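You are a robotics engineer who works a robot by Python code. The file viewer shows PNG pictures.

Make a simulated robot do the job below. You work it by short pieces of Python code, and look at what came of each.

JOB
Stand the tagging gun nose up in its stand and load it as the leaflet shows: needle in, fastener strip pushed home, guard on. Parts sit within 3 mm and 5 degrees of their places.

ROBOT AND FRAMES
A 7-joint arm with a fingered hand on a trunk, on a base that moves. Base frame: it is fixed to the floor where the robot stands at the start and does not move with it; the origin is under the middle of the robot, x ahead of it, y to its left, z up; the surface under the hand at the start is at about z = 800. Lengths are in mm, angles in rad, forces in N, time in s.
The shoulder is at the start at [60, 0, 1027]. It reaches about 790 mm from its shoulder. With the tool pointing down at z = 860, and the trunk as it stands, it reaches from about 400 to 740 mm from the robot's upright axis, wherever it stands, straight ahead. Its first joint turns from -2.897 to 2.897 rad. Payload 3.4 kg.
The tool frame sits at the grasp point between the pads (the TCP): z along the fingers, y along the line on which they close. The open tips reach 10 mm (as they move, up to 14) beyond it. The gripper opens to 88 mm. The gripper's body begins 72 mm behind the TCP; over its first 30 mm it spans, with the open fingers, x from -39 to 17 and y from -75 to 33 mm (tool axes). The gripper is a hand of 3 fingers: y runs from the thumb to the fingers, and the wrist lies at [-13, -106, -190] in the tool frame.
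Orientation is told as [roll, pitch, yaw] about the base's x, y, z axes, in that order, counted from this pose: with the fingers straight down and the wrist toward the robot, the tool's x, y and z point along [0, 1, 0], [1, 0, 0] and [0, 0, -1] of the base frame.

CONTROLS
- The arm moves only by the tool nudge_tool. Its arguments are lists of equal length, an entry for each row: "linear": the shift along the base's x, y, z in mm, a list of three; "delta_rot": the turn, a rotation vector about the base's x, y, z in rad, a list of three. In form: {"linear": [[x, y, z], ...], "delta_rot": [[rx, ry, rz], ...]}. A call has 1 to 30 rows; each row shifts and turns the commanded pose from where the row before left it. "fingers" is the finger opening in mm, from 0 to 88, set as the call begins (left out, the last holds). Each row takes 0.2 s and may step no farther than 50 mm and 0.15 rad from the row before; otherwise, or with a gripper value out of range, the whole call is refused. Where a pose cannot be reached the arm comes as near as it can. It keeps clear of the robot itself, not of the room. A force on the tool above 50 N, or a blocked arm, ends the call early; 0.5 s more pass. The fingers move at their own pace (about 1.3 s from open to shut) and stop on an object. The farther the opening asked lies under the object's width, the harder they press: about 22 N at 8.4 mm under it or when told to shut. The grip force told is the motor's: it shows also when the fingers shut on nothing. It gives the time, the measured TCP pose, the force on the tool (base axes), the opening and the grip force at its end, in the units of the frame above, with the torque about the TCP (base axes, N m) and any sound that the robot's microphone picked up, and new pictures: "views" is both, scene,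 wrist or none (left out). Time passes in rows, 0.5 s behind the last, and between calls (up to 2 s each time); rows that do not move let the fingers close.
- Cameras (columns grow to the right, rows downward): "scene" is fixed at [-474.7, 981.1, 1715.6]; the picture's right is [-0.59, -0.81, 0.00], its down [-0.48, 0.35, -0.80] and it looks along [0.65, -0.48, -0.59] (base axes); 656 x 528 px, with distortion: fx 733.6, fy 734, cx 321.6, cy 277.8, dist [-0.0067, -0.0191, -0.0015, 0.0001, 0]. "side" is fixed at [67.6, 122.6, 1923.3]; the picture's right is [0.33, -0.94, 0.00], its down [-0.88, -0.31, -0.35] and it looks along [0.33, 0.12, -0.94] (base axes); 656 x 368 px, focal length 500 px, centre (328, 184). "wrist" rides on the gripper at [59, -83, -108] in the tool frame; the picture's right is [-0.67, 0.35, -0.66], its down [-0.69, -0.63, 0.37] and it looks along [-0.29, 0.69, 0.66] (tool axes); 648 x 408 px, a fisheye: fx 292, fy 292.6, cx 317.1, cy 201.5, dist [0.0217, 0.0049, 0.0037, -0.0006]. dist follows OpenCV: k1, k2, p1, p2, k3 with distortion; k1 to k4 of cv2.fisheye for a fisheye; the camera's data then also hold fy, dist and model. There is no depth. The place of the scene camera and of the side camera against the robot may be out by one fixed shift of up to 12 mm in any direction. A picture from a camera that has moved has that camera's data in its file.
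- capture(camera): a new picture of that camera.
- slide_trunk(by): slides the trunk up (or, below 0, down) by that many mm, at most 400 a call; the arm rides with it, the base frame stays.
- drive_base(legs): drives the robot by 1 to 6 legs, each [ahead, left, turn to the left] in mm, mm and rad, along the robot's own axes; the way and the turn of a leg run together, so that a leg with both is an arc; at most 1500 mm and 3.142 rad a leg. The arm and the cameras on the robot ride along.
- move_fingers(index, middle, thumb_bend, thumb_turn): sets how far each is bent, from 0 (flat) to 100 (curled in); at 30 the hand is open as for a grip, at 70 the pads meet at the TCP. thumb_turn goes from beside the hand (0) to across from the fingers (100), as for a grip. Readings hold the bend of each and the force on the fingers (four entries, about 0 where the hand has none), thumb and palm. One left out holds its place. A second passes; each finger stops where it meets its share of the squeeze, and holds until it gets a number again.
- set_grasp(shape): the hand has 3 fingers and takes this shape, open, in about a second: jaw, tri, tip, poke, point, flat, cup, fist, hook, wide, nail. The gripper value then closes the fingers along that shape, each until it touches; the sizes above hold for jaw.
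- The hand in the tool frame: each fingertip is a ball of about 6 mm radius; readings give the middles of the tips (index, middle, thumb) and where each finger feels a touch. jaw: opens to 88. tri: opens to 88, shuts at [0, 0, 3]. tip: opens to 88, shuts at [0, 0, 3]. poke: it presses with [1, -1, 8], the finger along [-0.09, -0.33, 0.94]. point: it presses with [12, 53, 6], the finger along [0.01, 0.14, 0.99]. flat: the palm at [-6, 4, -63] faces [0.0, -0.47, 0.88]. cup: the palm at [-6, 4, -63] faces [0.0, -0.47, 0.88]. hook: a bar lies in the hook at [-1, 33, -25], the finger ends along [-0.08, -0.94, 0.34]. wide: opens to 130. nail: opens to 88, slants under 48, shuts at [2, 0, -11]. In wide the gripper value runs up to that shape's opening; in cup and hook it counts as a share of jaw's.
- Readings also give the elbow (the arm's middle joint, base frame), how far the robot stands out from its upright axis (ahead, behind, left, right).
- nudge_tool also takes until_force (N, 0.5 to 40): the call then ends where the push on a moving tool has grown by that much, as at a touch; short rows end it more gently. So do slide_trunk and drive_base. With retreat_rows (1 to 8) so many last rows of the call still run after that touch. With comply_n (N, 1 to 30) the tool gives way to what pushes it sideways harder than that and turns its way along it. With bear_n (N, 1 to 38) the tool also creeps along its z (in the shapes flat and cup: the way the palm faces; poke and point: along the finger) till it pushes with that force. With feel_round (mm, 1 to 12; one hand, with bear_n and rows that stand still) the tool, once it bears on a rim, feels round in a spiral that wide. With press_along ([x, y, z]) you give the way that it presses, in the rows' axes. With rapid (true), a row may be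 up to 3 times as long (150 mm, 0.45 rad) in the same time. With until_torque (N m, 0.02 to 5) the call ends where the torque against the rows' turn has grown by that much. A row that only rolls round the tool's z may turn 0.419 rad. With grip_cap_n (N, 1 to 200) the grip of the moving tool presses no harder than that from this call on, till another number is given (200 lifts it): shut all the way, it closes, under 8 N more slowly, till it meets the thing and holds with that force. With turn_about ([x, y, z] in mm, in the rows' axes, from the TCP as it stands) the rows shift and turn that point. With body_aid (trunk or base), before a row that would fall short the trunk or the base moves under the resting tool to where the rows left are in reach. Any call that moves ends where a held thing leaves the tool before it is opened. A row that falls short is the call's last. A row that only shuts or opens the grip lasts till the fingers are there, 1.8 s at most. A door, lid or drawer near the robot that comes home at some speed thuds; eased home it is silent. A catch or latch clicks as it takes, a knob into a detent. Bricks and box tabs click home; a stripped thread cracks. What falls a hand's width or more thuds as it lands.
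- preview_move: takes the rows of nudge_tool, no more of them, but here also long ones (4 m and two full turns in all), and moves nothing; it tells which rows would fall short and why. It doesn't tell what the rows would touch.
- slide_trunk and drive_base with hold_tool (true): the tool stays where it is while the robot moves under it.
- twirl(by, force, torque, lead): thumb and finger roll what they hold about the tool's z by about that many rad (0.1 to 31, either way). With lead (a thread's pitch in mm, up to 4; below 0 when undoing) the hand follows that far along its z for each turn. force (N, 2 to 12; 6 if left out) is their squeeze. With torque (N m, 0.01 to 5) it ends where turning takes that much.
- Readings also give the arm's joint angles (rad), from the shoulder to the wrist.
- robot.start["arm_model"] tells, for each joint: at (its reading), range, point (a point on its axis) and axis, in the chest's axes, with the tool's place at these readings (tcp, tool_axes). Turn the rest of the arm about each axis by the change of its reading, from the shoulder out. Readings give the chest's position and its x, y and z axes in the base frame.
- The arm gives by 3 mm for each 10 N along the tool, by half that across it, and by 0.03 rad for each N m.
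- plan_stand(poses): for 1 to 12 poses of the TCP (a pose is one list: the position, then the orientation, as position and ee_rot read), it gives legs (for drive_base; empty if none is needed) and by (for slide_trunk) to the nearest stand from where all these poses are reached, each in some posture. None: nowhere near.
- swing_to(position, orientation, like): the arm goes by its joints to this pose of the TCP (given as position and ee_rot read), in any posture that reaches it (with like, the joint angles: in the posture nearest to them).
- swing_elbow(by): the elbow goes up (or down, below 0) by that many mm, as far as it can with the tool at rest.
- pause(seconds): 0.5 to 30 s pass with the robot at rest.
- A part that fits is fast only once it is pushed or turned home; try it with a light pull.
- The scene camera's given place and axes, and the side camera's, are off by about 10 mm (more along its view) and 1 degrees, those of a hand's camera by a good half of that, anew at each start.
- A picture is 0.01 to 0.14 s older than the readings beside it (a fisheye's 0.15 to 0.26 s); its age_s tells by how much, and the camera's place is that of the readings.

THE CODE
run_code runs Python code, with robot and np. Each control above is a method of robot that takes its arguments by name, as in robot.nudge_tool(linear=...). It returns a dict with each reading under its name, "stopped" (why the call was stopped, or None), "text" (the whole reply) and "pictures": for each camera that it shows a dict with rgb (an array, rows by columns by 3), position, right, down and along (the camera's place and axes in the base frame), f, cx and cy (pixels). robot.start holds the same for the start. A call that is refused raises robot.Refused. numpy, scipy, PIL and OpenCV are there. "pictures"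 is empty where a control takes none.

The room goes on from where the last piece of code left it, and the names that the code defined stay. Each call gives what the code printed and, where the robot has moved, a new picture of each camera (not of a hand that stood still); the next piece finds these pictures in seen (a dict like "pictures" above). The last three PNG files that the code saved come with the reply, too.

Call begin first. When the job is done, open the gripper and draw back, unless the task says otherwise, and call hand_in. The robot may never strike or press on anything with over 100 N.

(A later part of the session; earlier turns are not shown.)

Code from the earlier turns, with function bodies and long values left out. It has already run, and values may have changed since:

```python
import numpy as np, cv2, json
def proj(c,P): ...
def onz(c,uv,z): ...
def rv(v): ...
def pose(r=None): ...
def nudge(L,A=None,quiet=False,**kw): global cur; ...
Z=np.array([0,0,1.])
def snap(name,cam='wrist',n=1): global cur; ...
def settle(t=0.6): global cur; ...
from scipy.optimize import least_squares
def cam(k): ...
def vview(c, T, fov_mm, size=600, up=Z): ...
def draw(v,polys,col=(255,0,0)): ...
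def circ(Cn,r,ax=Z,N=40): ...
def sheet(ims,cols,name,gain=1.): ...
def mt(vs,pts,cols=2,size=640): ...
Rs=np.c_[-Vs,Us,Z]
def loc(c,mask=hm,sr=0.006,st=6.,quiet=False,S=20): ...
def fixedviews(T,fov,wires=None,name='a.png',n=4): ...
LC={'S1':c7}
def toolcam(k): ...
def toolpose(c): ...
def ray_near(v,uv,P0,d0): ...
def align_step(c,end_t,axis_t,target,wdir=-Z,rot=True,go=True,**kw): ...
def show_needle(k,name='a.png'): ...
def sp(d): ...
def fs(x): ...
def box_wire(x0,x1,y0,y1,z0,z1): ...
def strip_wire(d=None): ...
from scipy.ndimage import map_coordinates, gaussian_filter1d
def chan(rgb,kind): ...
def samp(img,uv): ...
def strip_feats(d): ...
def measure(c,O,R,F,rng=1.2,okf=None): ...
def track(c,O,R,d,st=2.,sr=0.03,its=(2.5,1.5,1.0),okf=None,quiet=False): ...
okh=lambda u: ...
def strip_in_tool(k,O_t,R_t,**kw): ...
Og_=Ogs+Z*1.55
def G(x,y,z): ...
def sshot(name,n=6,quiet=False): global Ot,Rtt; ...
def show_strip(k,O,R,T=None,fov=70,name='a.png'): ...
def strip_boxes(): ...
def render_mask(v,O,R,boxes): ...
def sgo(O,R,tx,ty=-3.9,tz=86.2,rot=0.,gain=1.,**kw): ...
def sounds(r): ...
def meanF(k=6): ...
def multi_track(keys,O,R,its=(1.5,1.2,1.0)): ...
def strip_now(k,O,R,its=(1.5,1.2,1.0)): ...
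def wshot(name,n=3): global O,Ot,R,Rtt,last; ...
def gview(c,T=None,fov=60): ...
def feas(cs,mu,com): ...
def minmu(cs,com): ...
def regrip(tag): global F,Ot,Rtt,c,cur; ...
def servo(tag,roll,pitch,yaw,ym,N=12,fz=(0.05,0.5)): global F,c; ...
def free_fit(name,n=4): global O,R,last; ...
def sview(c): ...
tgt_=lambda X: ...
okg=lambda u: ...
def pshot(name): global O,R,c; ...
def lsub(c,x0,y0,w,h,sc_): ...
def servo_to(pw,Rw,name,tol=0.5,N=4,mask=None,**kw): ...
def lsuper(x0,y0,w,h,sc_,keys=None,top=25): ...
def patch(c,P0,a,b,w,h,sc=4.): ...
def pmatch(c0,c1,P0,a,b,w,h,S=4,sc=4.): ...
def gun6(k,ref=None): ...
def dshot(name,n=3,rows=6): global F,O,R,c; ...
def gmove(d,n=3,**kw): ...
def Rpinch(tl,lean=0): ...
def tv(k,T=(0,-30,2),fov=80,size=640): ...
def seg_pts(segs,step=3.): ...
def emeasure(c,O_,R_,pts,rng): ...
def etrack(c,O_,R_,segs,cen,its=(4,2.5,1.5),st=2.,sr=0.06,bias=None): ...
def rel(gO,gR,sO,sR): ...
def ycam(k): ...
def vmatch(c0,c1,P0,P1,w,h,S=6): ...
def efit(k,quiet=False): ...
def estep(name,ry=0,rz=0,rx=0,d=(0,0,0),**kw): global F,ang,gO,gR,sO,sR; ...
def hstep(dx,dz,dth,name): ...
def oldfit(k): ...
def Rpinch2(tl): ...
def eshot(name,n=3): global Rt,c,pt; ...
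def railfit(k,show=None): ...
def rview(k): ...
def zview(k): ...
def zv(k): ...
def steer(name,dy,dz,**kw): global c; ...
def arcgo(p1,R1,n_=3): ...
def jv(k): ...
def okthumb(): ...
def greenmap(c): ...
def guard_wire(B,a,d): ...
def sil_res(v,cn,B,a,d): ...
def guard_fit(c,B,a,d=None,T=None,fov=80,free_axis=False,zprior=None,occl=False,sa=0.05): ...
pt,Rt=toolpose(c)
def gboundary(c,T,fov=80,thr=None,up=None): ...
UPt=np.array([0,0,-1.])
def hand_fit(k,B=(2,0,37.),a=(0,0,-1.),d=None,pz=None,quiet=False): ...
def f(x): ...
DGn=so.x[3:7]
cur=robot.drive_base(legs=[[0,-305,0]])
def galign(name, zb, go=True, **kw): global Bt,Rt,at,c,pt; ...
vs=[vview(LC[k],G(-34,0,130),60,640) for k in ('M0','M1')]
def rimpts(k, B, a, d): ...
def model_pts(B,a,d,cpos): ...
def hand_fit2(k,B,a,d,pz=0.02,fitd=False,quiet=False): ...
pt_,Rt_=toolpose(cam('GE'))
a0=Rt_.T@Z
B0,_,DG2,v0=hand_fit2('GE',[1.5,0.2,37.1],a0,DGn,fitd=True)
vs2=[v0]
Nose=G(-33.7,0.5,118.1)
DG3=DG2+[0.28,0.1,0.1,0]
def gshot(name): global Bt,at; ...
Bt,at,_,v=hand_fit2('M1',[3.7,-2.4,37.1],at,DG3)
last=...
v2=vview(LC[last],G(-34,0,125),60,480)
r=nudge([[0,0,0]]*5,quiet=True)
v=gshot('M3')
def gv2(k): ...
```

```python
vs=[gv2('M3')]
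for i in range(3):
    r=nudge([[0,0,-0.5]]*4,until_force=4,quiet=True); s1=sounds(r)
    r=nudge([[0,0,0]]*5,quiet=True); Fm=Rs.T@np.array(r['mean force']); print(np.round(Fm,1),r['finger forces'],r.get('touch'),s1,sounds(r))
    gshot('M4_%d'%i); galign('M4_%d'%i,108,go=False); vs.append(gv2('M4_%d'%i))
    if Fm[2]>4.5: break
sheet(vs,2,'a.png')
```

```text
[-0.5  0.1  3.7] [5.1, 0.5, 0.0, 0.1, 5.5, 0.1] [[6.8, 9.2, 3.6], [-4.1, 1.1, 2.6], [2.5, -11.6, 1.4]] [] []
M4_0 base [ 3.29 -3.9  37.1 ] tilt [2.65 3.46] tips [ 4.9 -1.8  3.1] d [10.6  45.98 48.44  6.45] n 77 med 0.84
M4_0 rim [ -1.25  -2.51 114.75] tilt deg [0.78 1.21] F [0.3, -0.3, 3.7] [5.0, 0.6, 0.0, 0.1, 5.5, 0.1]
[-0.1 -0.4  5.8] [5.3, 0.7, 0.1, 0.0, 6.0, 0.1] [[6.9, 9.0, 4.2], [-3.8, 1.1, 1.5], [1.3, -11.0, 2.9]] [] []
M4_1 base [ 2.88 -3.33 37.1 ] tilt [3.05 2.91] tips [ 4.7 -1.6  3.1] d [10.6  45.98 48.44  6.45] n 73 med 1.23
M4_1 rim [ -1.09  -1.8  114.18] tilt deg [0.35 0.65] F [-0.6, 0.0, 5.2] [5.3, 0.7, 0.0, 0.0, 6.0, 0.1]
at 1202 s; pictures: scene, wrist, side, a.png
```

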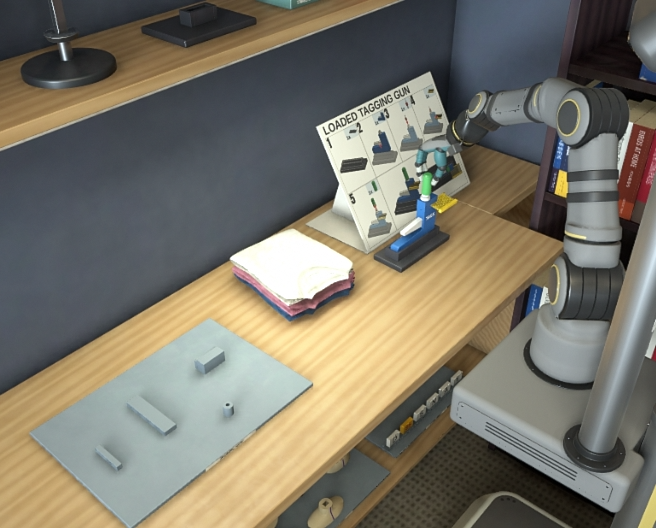

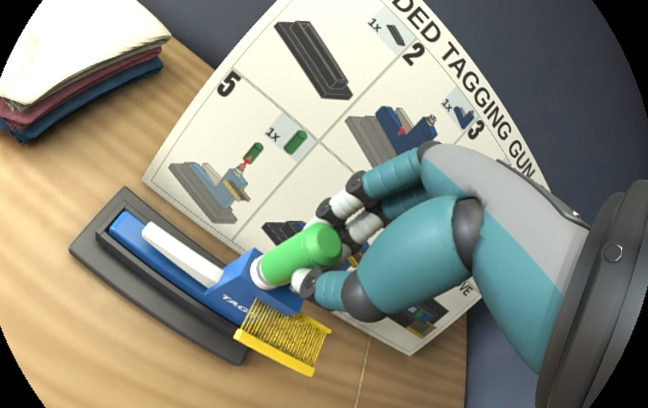

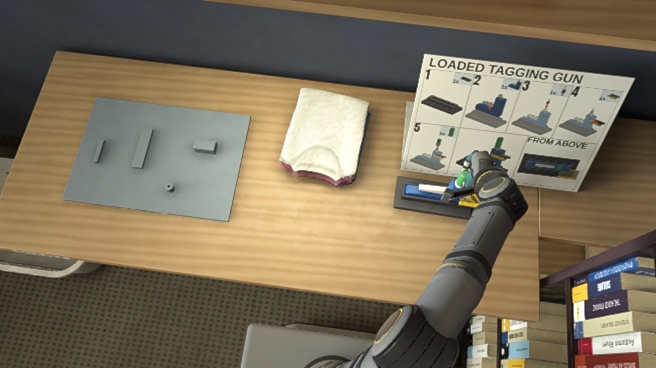

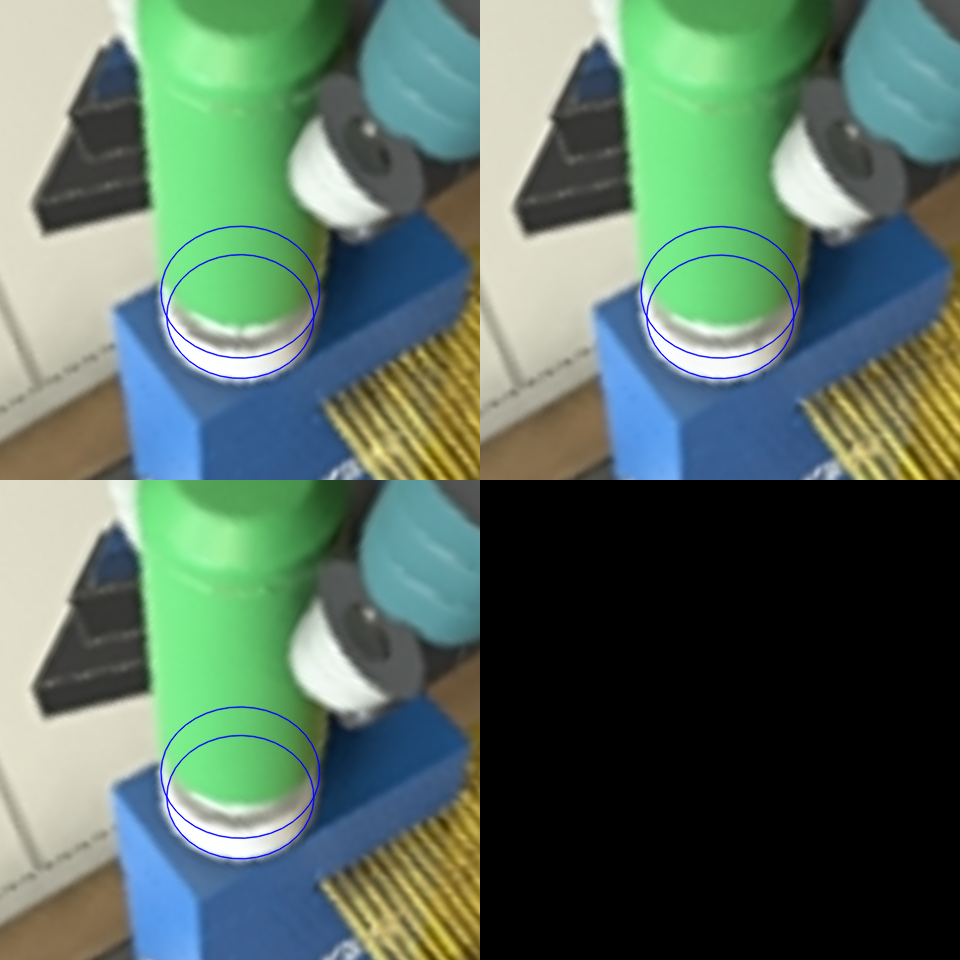

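```python
r=nudge([[0,0,0.6]]*10,until_force=12,quiet=True); r=nudge([[0,0,0]]*5,quiet=True); print(np.round(Rs.T@np.array(r['mean force']),1),r['finger forces'],sounds(r))
v=gshot('M5'); galign('M5',108,go=False)
for k in ('M2_3','M3','M4_1','M5'): print(k,np.round(Rs.T@(toolpose(LC[k])[0]-Og_),1))
sheet([vview(LC[k],G(-33.7,0.5,118),50,640) for k in ('M2_3','M3','M4_1','M5')],2,'a.png')
sheet([vview(toolcam(k),np.array([3,-2,18.]),70,480,up=UPt) for k in ('M2_3','M3','M4_1','M5')],4,'b.png')
```

```text
[ 0.2 -0.1  0.3] [3.9, 1.0, 0.0, 0.1, 3.7, 0.1] []
M5 base [ 1.52 -3.94 37.1 ] tilt [5.94 2.27] tips [ 5.  -2.6  3.2] d [10.6  45.98 48.44  6.45] n 71 med 0.9
M5 rim [ -0.05  -1.98 116.63] tilt deg [-2.6   0.33] F [0.6, 0.8, -0.6] [3.8, 0.5, 0.1, 0.0, 3.6, 0.0]
M2_3 [-28.7   1.  159.4]
M3 [-29.5   0.2 152.4]
M4_1 [-29.6   0.2 151.1]
M5 [-29.9   0.8 153.7]
at 1206 s; pictures: scene, wrist, side, a.png, b.png
```

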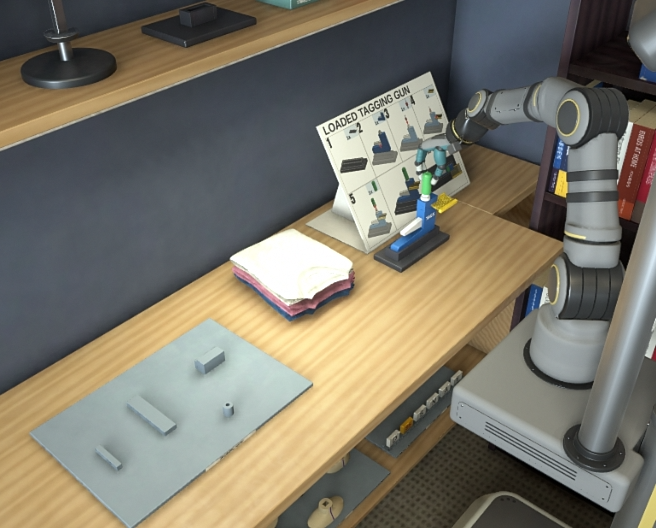

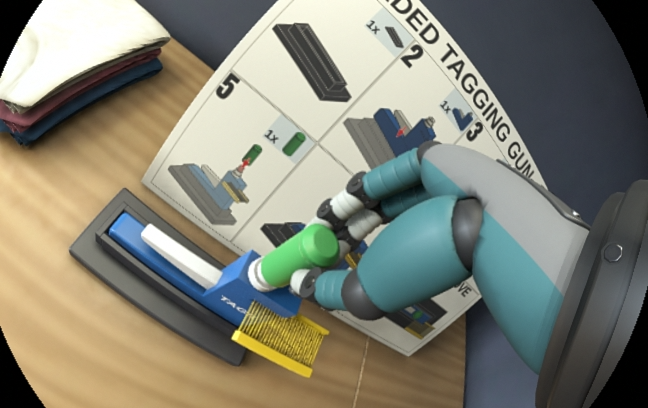

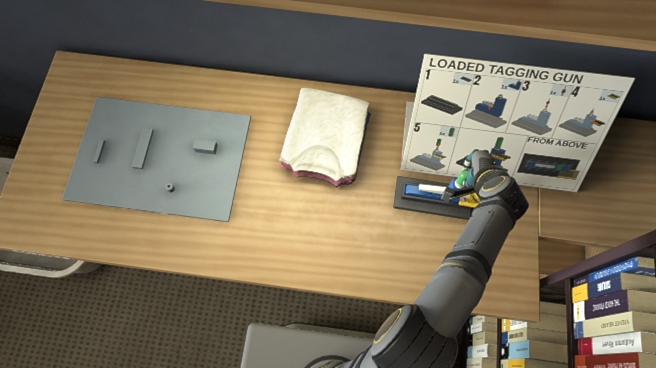

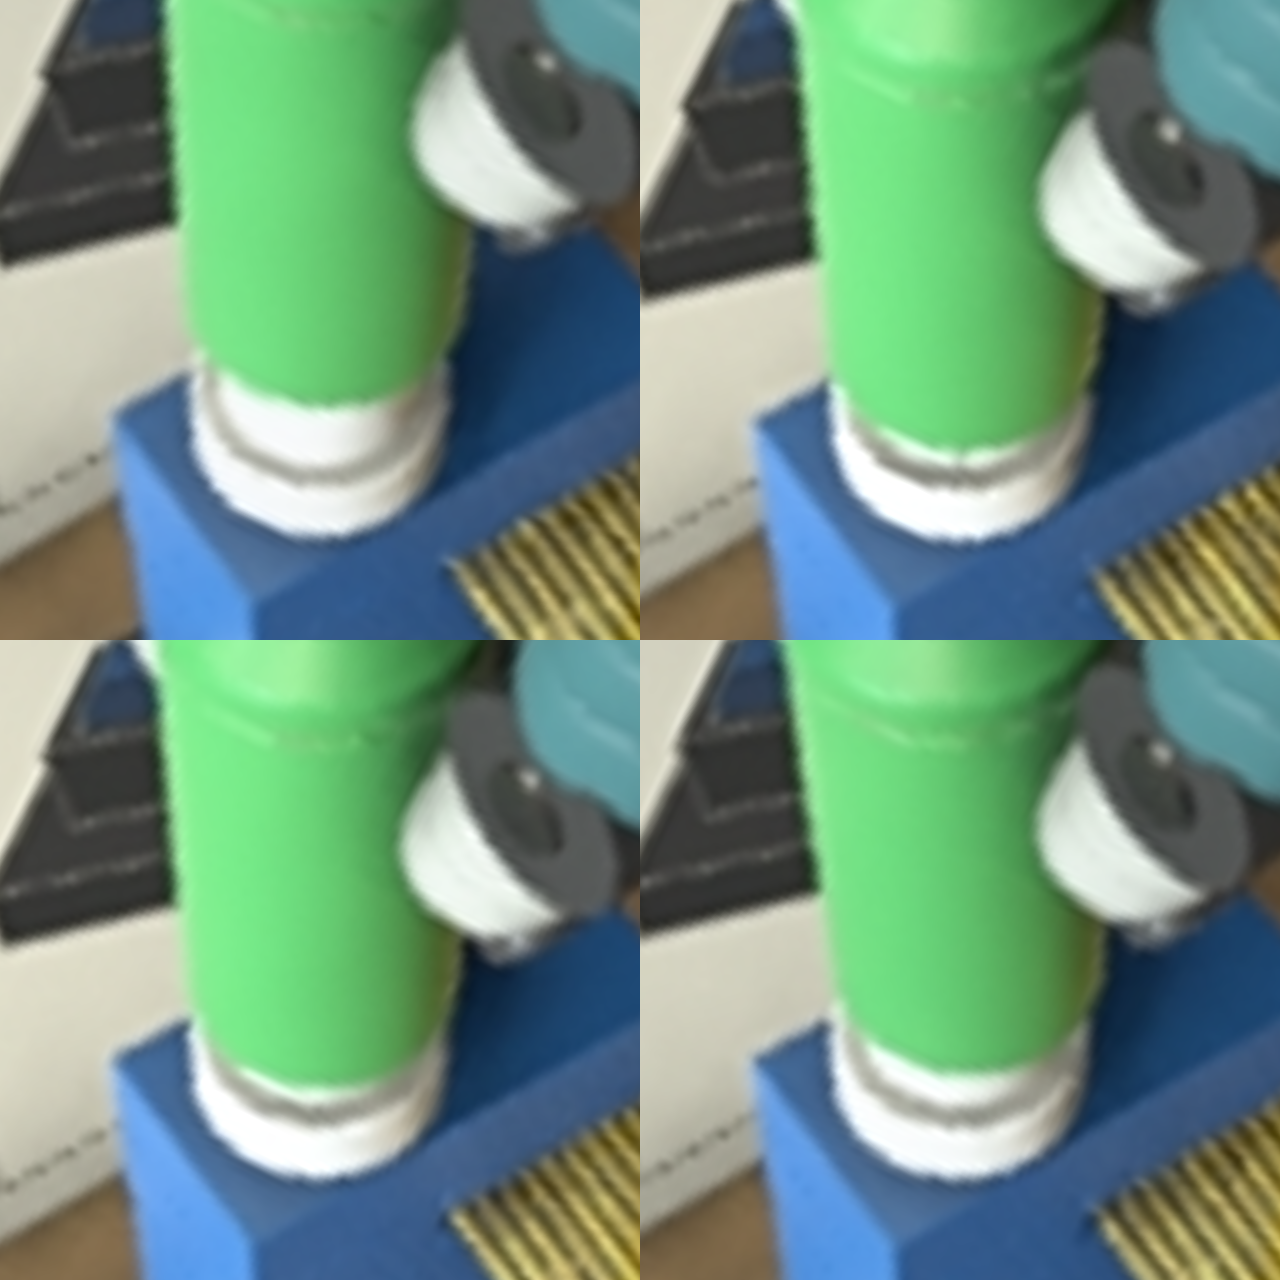

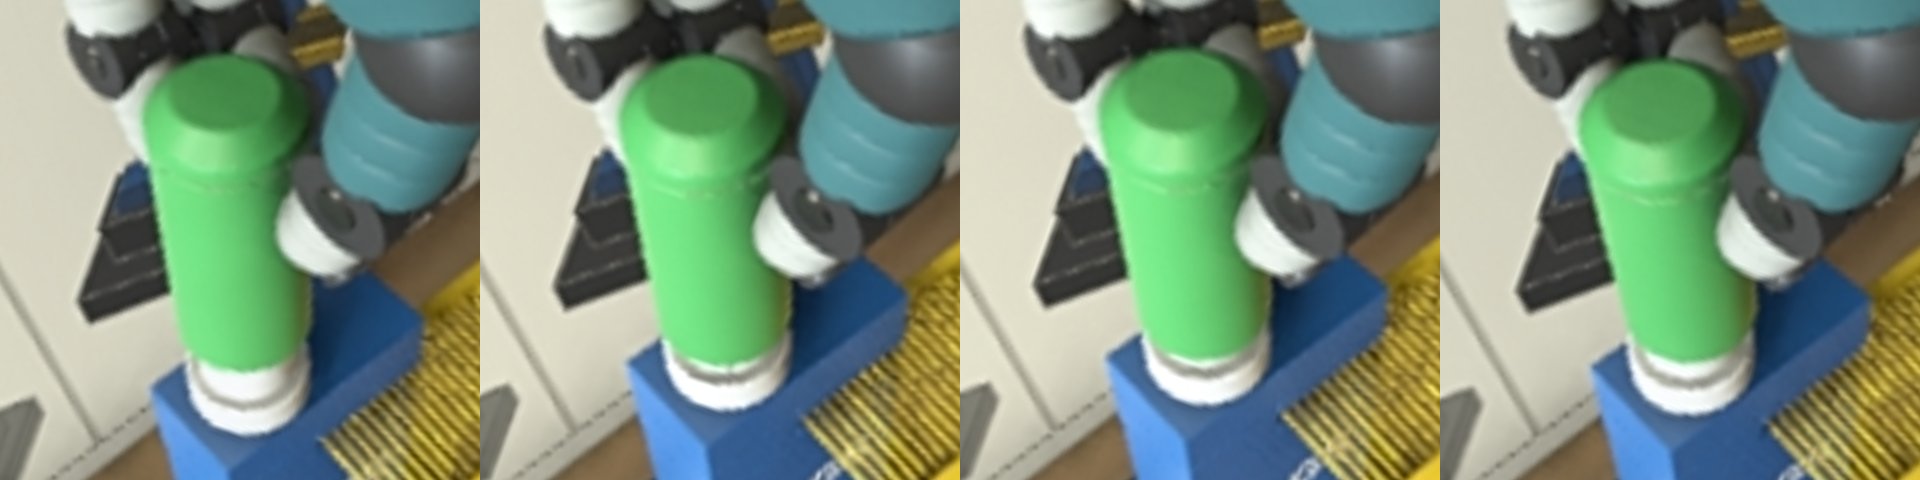

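```python
print(Bt, at, Nose)
print(pose())
```

```text
[ 1.52 -3.94 37.1 ] [ 0.1   0.04 -0.99] [520.43 -21.5  930.65]
(array([522.6, -24.9, 966.9]), array([[-0.11,  0.99,  0.03],
       [ 0.99,  0.11,  0.06],
       [ 0.06,  0.04, -1.  ]]))
at 1206 s; pictures: none, as the robot has not moved
```

```python
v=gshot('Q1'); galign('Q1',118,go=False)
sheet([v,gv2('Q1')],2,'a.png',1.3)
_=fixedviews(G(-34,0,125),140,name='b.png')
from PIL import Image
Image.fromarray(cam('Q1')['rgb'].astype(np.uint8)).resize((1296,816),Image.LANCZOS).save('c.png')
print(cur['text'])
```

```text
Q1 base [ 2.03 -3.4  37.1 ] tilt [5.3 1.6] tips [ 5.2 -2.4  3.2] d [10.6  45.98 48.44  6.45] n 75 med 1.1
Q1 rim [ -0.52  -1.39 116.67] tilt deg [-2.01 -0.39] F [0.0, -0.6, 0.1] [3.9, 0.3, 0.0, 0.0, 4.0, 0.0]
time: 1206.3
position: [522.6, -24.9, 966.8]
ee_rot: [0.057, -0.036, 0.108]
ft_force: [0.0, -0.6, 0.1]
mean force: [0.14, 0.18, -0.13]
moment: [0.03, 0.02, 0.02]
gripper_width: 11.9
grip_force: 6.1
shape: tri
bend: [63.0, 71.0, 62.0, 100.0]
finger forces: [3.9, 0.3, 0.0, 0.0, 4.0, 0.0]
fingertips: [[6.7, 13.0, 3.6], [-8.0, 5.0, 2.5], [0.8, -14.2, 1.4]]
touch: [[5.2, 8.9, 4.1], -, [1.7, -10.8, 2.2]]
joint angles: [0.923, 0.365, 0.38, 1.689, 0.417, 0.56, -0.773]
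elbow: [134.1, 27.3, 1258.1]
trunk travel left (down, up): [-499.0, 91.0]
robot x, y, heading: [-29.5, 85.2, 0.219]
stands out: [552.0, 259.0, 272.0, 290.0]
chest position: [-29.2, 84.8, 1026.2]
chest axes: [[0.9769, 0.2139, 0.0003], [-0.2139, 0.9769, -0.0001], [-0.0003, 0.0, 1.0]]
at 1206 s; pictures: scene, wrist, side, a.png, b.png, c.png
```

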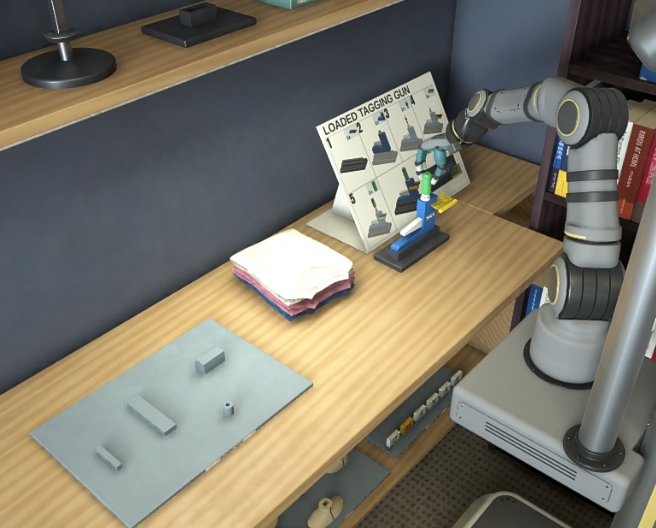

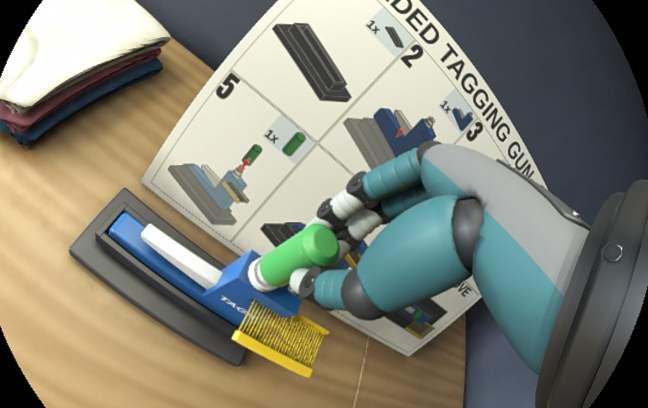

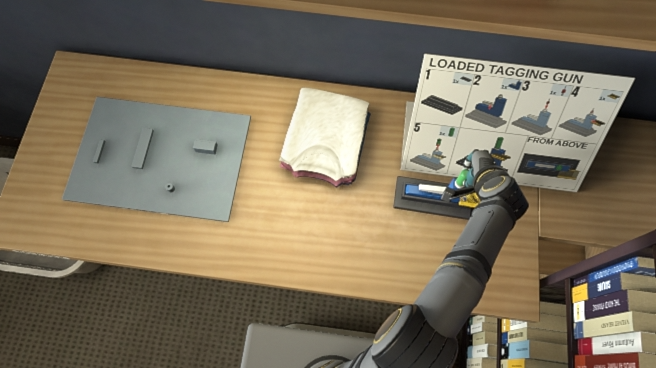

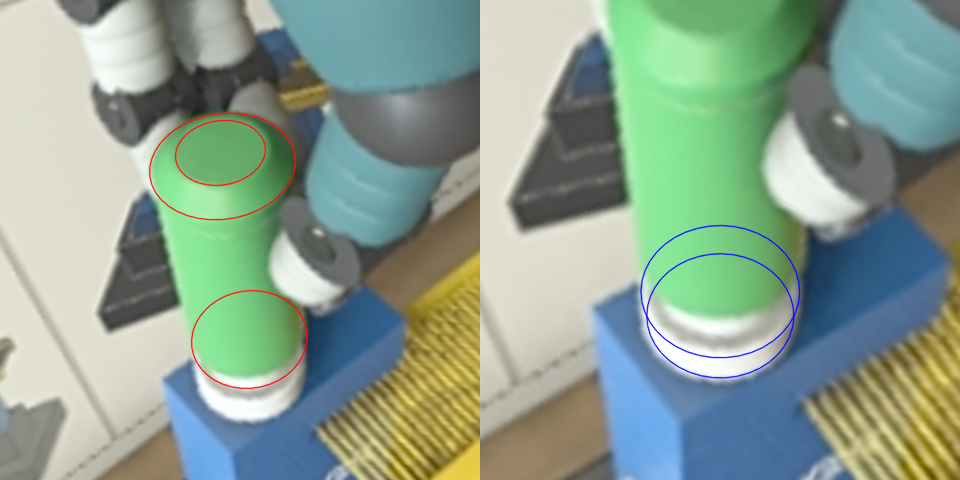

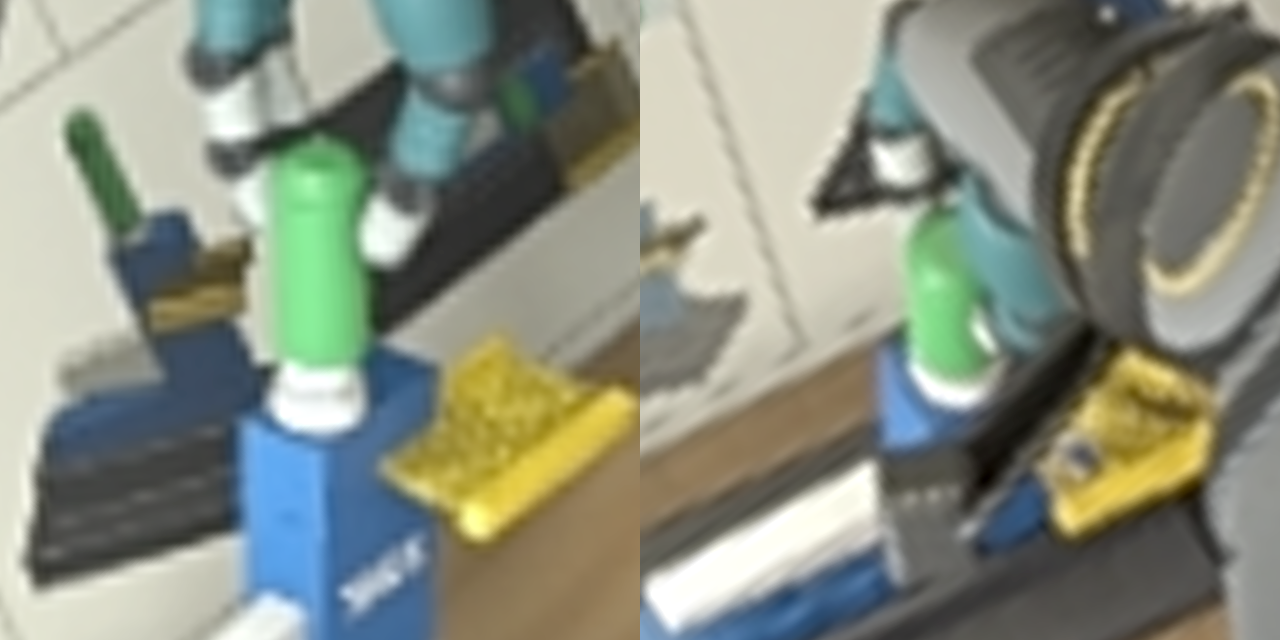

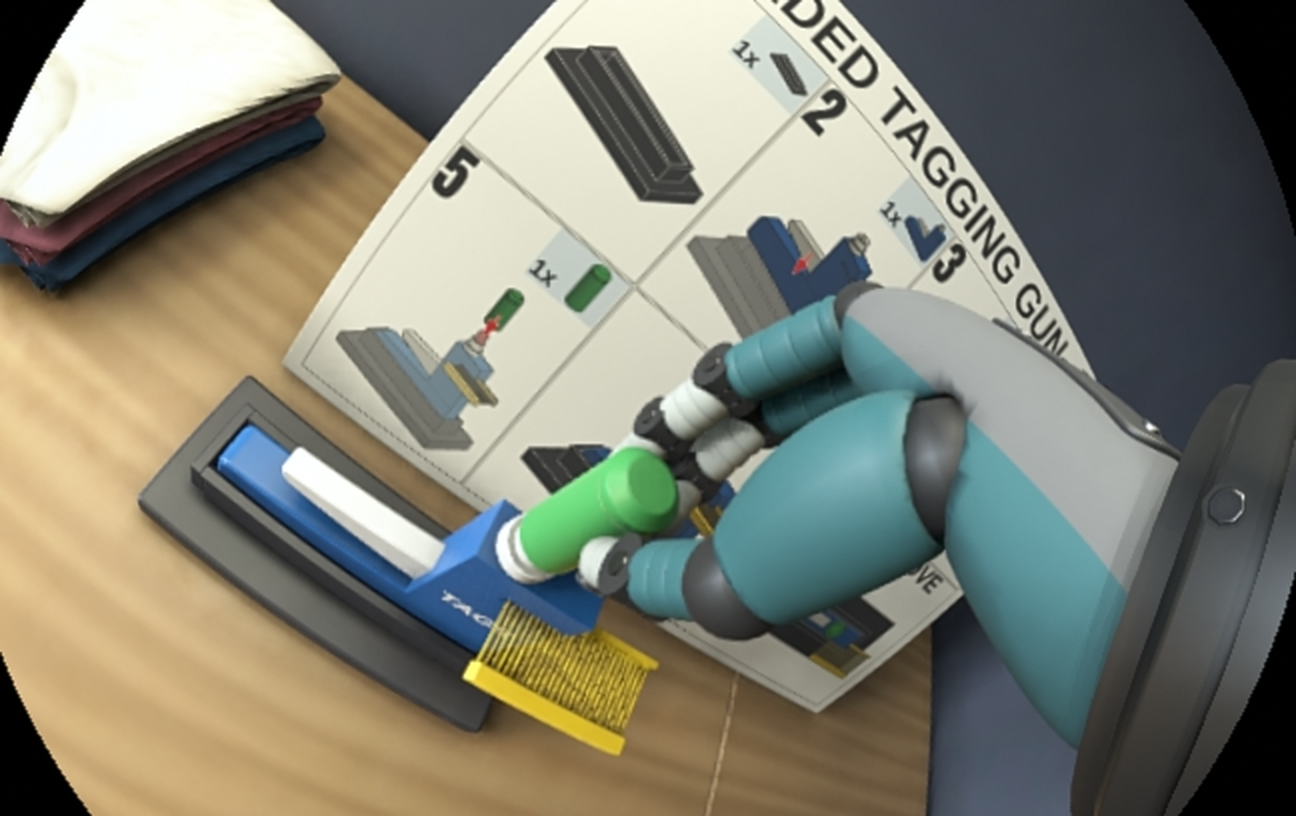

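```python
c=LC['Q1']; pt,Rt=toolpose(c)
print('tool',Rs.T@(pt-Og_))
Bz=Bt+at*1.7
e=pt+Rt@Bz; a=Rt@at; w_=np.cross(a,Z); print('rim(35.4)',Rs.T@(e-Nose)+[0,0,118.1],np.degrees(w_))
tg=e+Rs@np.array([0.7,1.2,0.5]); d=tg-(pt+rv(w_)@Rt@Bz); print(Rs.T@d)
r=nudge([d/4]*4,[w_/4]*4,quiet=True)
v=gshot('Q2'); galign('Q2',118,go=False); print('tool',Rs.T@(toolpose(LC['Q2'])[0]-Og_))
sheet([v,gv2('Q2')],2,'a.png',1.3)
```

```text
tool [-29.91   0.85 153.69]
rim(35.4) [ -0.58  -1.4  118.37] [ 1.91  0.74 -0.  ]
[1.94 1.44 0.31]
Q2 base [ 1.01 -1.81 37.1 ] tilt [6.13 0.61] tips [ 4.7 -1.4  3.2] d [10.6  45.98 48.44  6.45] n 80 med 0.77
Q2 rim [  1.93   0.6  119.18] tilt deg [-1.06 -0.79] F [0.0, -0.2, -0.4] [4.5, 0.7, 0.0, 0.0, 5.1, 0.1]
tool [-27.39   1.66 156.07]
at 1208 s; pictures: scene, wrist, side, a.png
```

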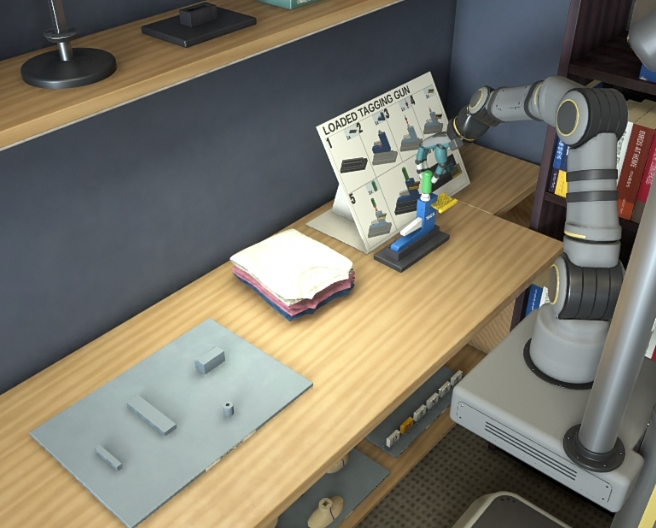

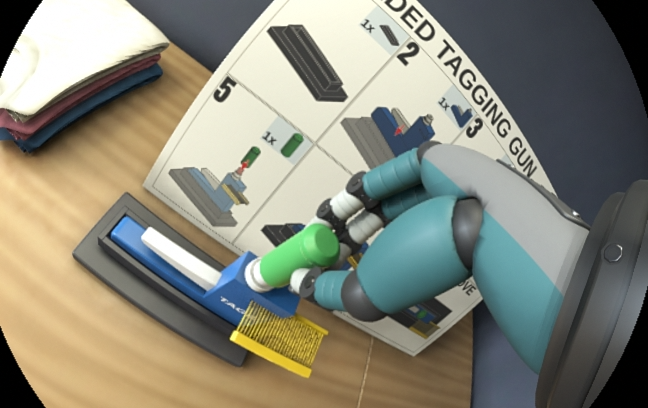

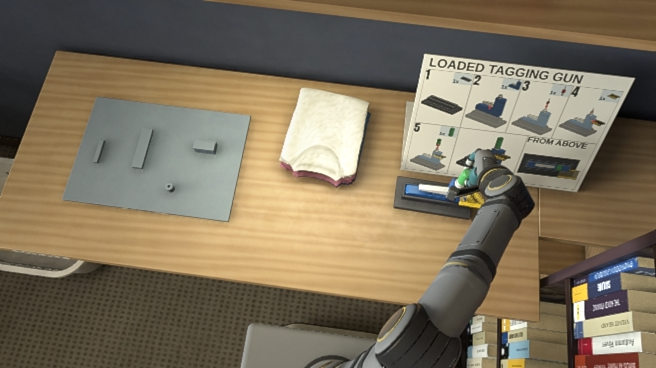

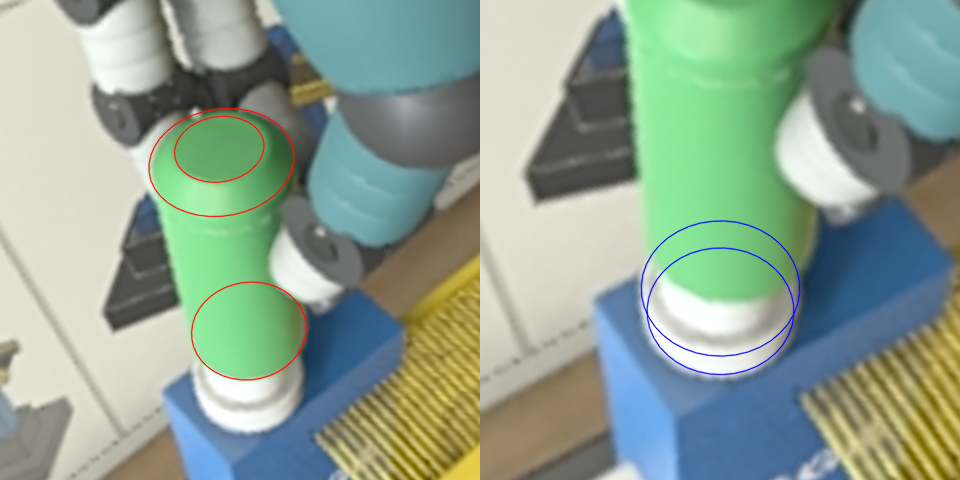

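```python
gmove([-1.2,0.4,0],2)
v=gshot('Q3'); galign('Q3',118,go=False); print('tool',Rs.T@(toolpose(LC['Q3'])[0]-Og_))
vs=[v,gv2('Q3')]
p0=pose()[0]
r=gmove([0,0,-12],12,until_force=3.5)
print(r['stopped'],Rs.T@(pose()[0]-p0),r['ft_force'])
v=gshot('Q4'); galign('Q4',118,go=False); print('tool',Rs.T@(toolpose(LC['Q4'])[0]-Og_))
sheet(vs+[v,gv2('Q4')],2,'a.png',1.2)
```

```text
Q3 base [ 2.02 -1.51 37.1 ] tilt [ 3.69 -0.11] tips [ 4.2 -1.6  3.1] d [10.6  45.98 48.44  6.45] n 76 med 0.82
Q3 rim [  0.18   1.42 117.93] tilt deg [ 1.35 -1.7 ] F [-0.3, -0.5, 0.0] [3.7, 0.3, 0.1, 0.0, 3.6, 0.0]
tool [-28.15   2.1  154.73]
t 1211.1 p [522.6, -26.7, 965.2] e [0.089, -0.024, 0.106] F [-0.4, -0.1, 1.5] M [-0.03, 0.02, -0.03] w 11.7 g 7.2 stop stopped in row 6: the force on the tool changed by as much as was asked; the commanded pose now lies on the row's line, as far along as the tool got
stopped in row 6: the force on the tool changed by as much as was asked; the commanded pose now lies on the row's line, as far along as the tool got [ 0.48 -0.7  -3.7 ] [-0.4, -0.1, 1.5]
Q4 base [ 1.17 -0.99 37.1 ] tilt [5.6  0.97] tips [ 4.5 -0.4  3.2] d [10.6  45.98 48.44  6.45] n 74 med 0.72
Q4 rim [  0.92   2.1  115.42] tilt deg [-0.5  -0.49] F [-0.5, -0.2, 1.5] [5.0, 0.7, 0.0, 0.0, 5.3, 0.0]
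tool [-28.3    2.33 152.27]
at 1212 s; pictures: scene, wrist, side, a.png
```

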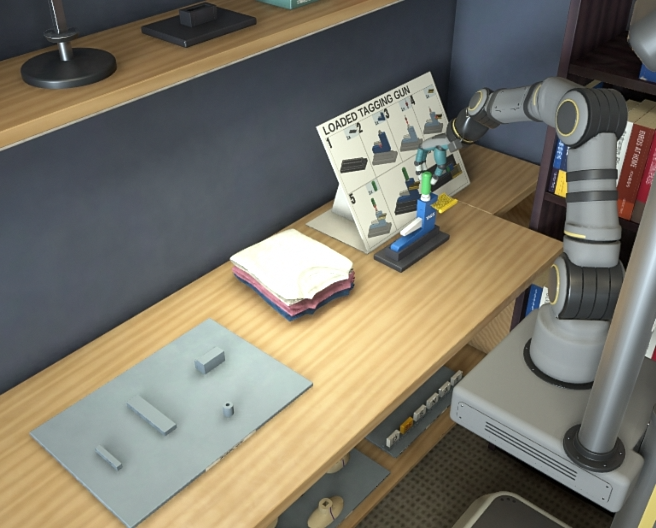

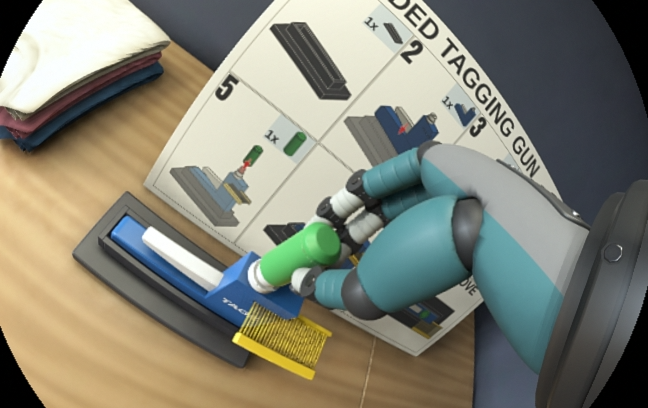

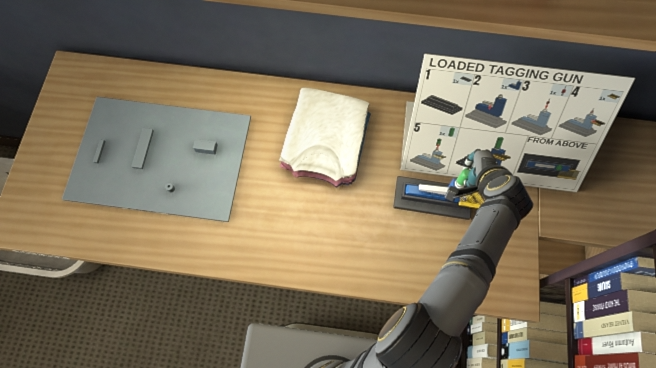

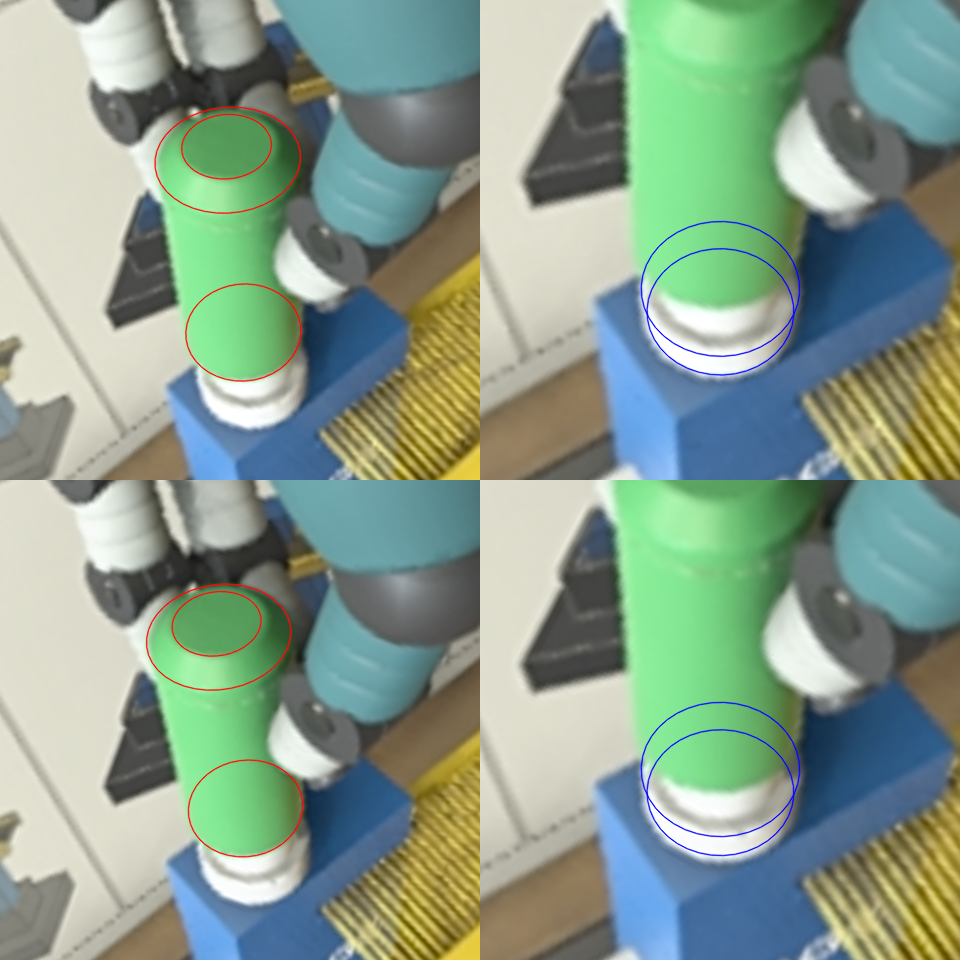

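```python
def spiral(r0,r1,turns,n,c=(0,0)):
    P=[np.zeros(3)]
    for i in range(1,n):
        s=i/(n-1); rr=r0+(r1-r0)*s; a=2*np.pi*turns*s
        P.append(np.array([c[0]+rr*np.cos(a),c[1]+rr*np.sin(a),0]))
    P.append(np.array([c[0],c[1],0]))
    return [Rs@(P[i+1]-P[i]) for i in range(len(P)-1)]
p0=pose()[0]
r=nudge(spiral(0.6,1.8,2.5,28,(0,-0.8)),quiet=True,bear_n=2,press_along=[0,0,-1])
print(r['stopped'],Rs.T@(pose()[0]-p0),r['ft_force'],sounds(r))
print(r['text'][:600])
v=gshot('Q5'); galign('Q5',118,go=False); print('tool',Rs.T@(toolpose(LC['Q5'])[0]-Og_))
sheet([v,gv2('Q5')],2,'a.png',1.2)
```

```text
None [-0.5  0.6 -0.4] [0.4, 0.3, 2.0] []
time: 1217.7
position: [523.0, -26.1, 964.8]
ee_rot: [0.089, -0.024, 0.106]
ft_force: [0.4, 0.3, 2.0]
moment: [0.0, 0.01, -0.02]
gripper_width: 10.7
grip_force: 6.5
shape: tri
bend: [63.0, 71.0, 62.0, 100.0]
finger forces: [5.0, 1.4, 0.0, 0.1, 5.4, 0.0]
fingertips: [[7.8, 13.2, 3.6], [-6.7, 4.3, 1.5], [1.2, -15.2, 2.5]]
touch: [[6.8, 8.2, 3.9], [-3.2, 2.0, 4.2], [1.8, -10.4, 1.2]]
joint angles: [0.929, 0.389, 0.377, 1.66, 0.426, 0.595, -0.771]
elbow: [135.9, 23.3, 1253.6]
joints allow a turn about the tool's z of: [2.443, -1.396]
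trunk travel left (down, up): [-499.0, 91.0]
robot x, y, heading
Q5 base [ 1.09 -1.36 37.1 ] tilt [6.33 0.8 ] tips [ 4.9 -0.9  3.2] d [10.6  45.98 48.44  6.45] n 76 med 0.87
Q5 rim [  0.69   1.13 115.39] tilt deg [-1.25 -0.63] F [0.8, -0.1, 2.4] [4.5, 0.4, 0.0, 0.0, 4.1, 0.0]
tool [-28.58   1.72 152.26]
at 1218 s; pictures: scene, wrist, side, a.png
```

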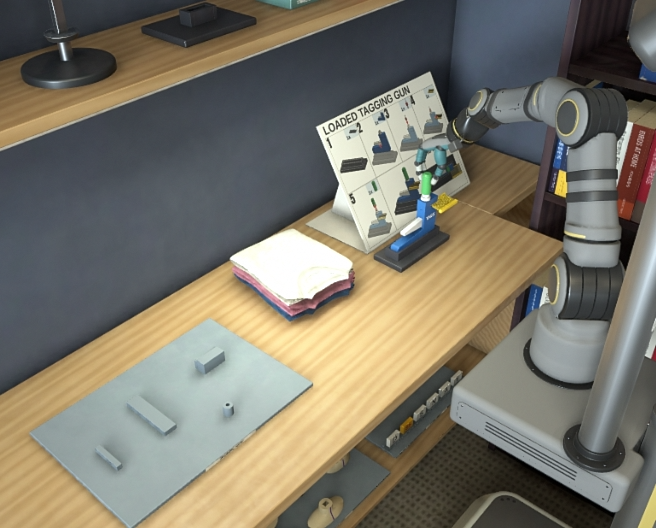

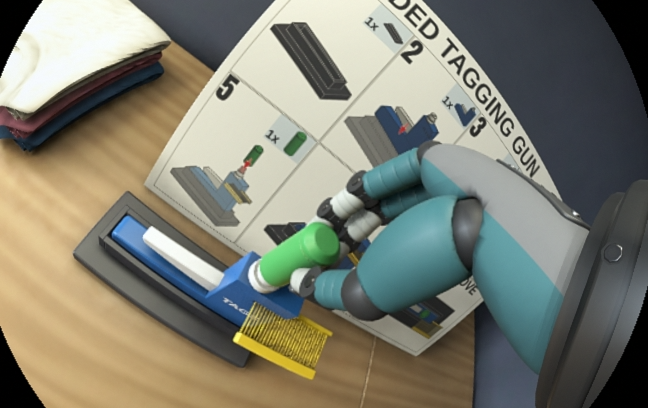

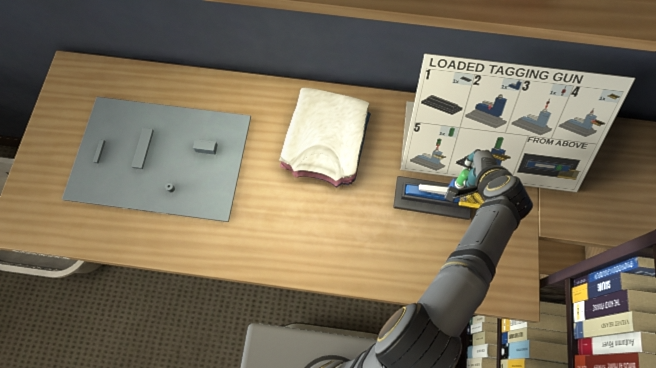

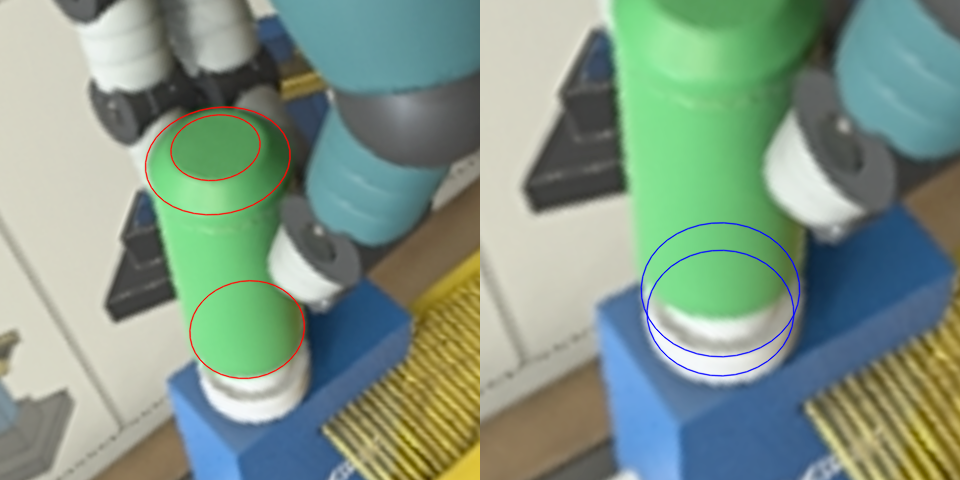

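```python
gmove([0.2,0.5,0.3],2)
r=nudge([[0,0,0]]*4,quiet=True,fingers=36); print(sounds(r),r['finger forces'],r['gripper_width'])
settle(); snap('Q6',n=4); LC['Q6'],_=loc(cam('Q6'),quiet=True)
sheet([gv2('Q5'),gv2('Q6')],2,'a.png',1.2)
_=fixedviews(G(-34,0,125),140,name='b.png')
```

```text
[] [0.1, 0.0, 0.1, 0.0, 0.0, 0.0] 35.5
at 1222 s; pictures: scene, wrist, side, a.png, b.png
```

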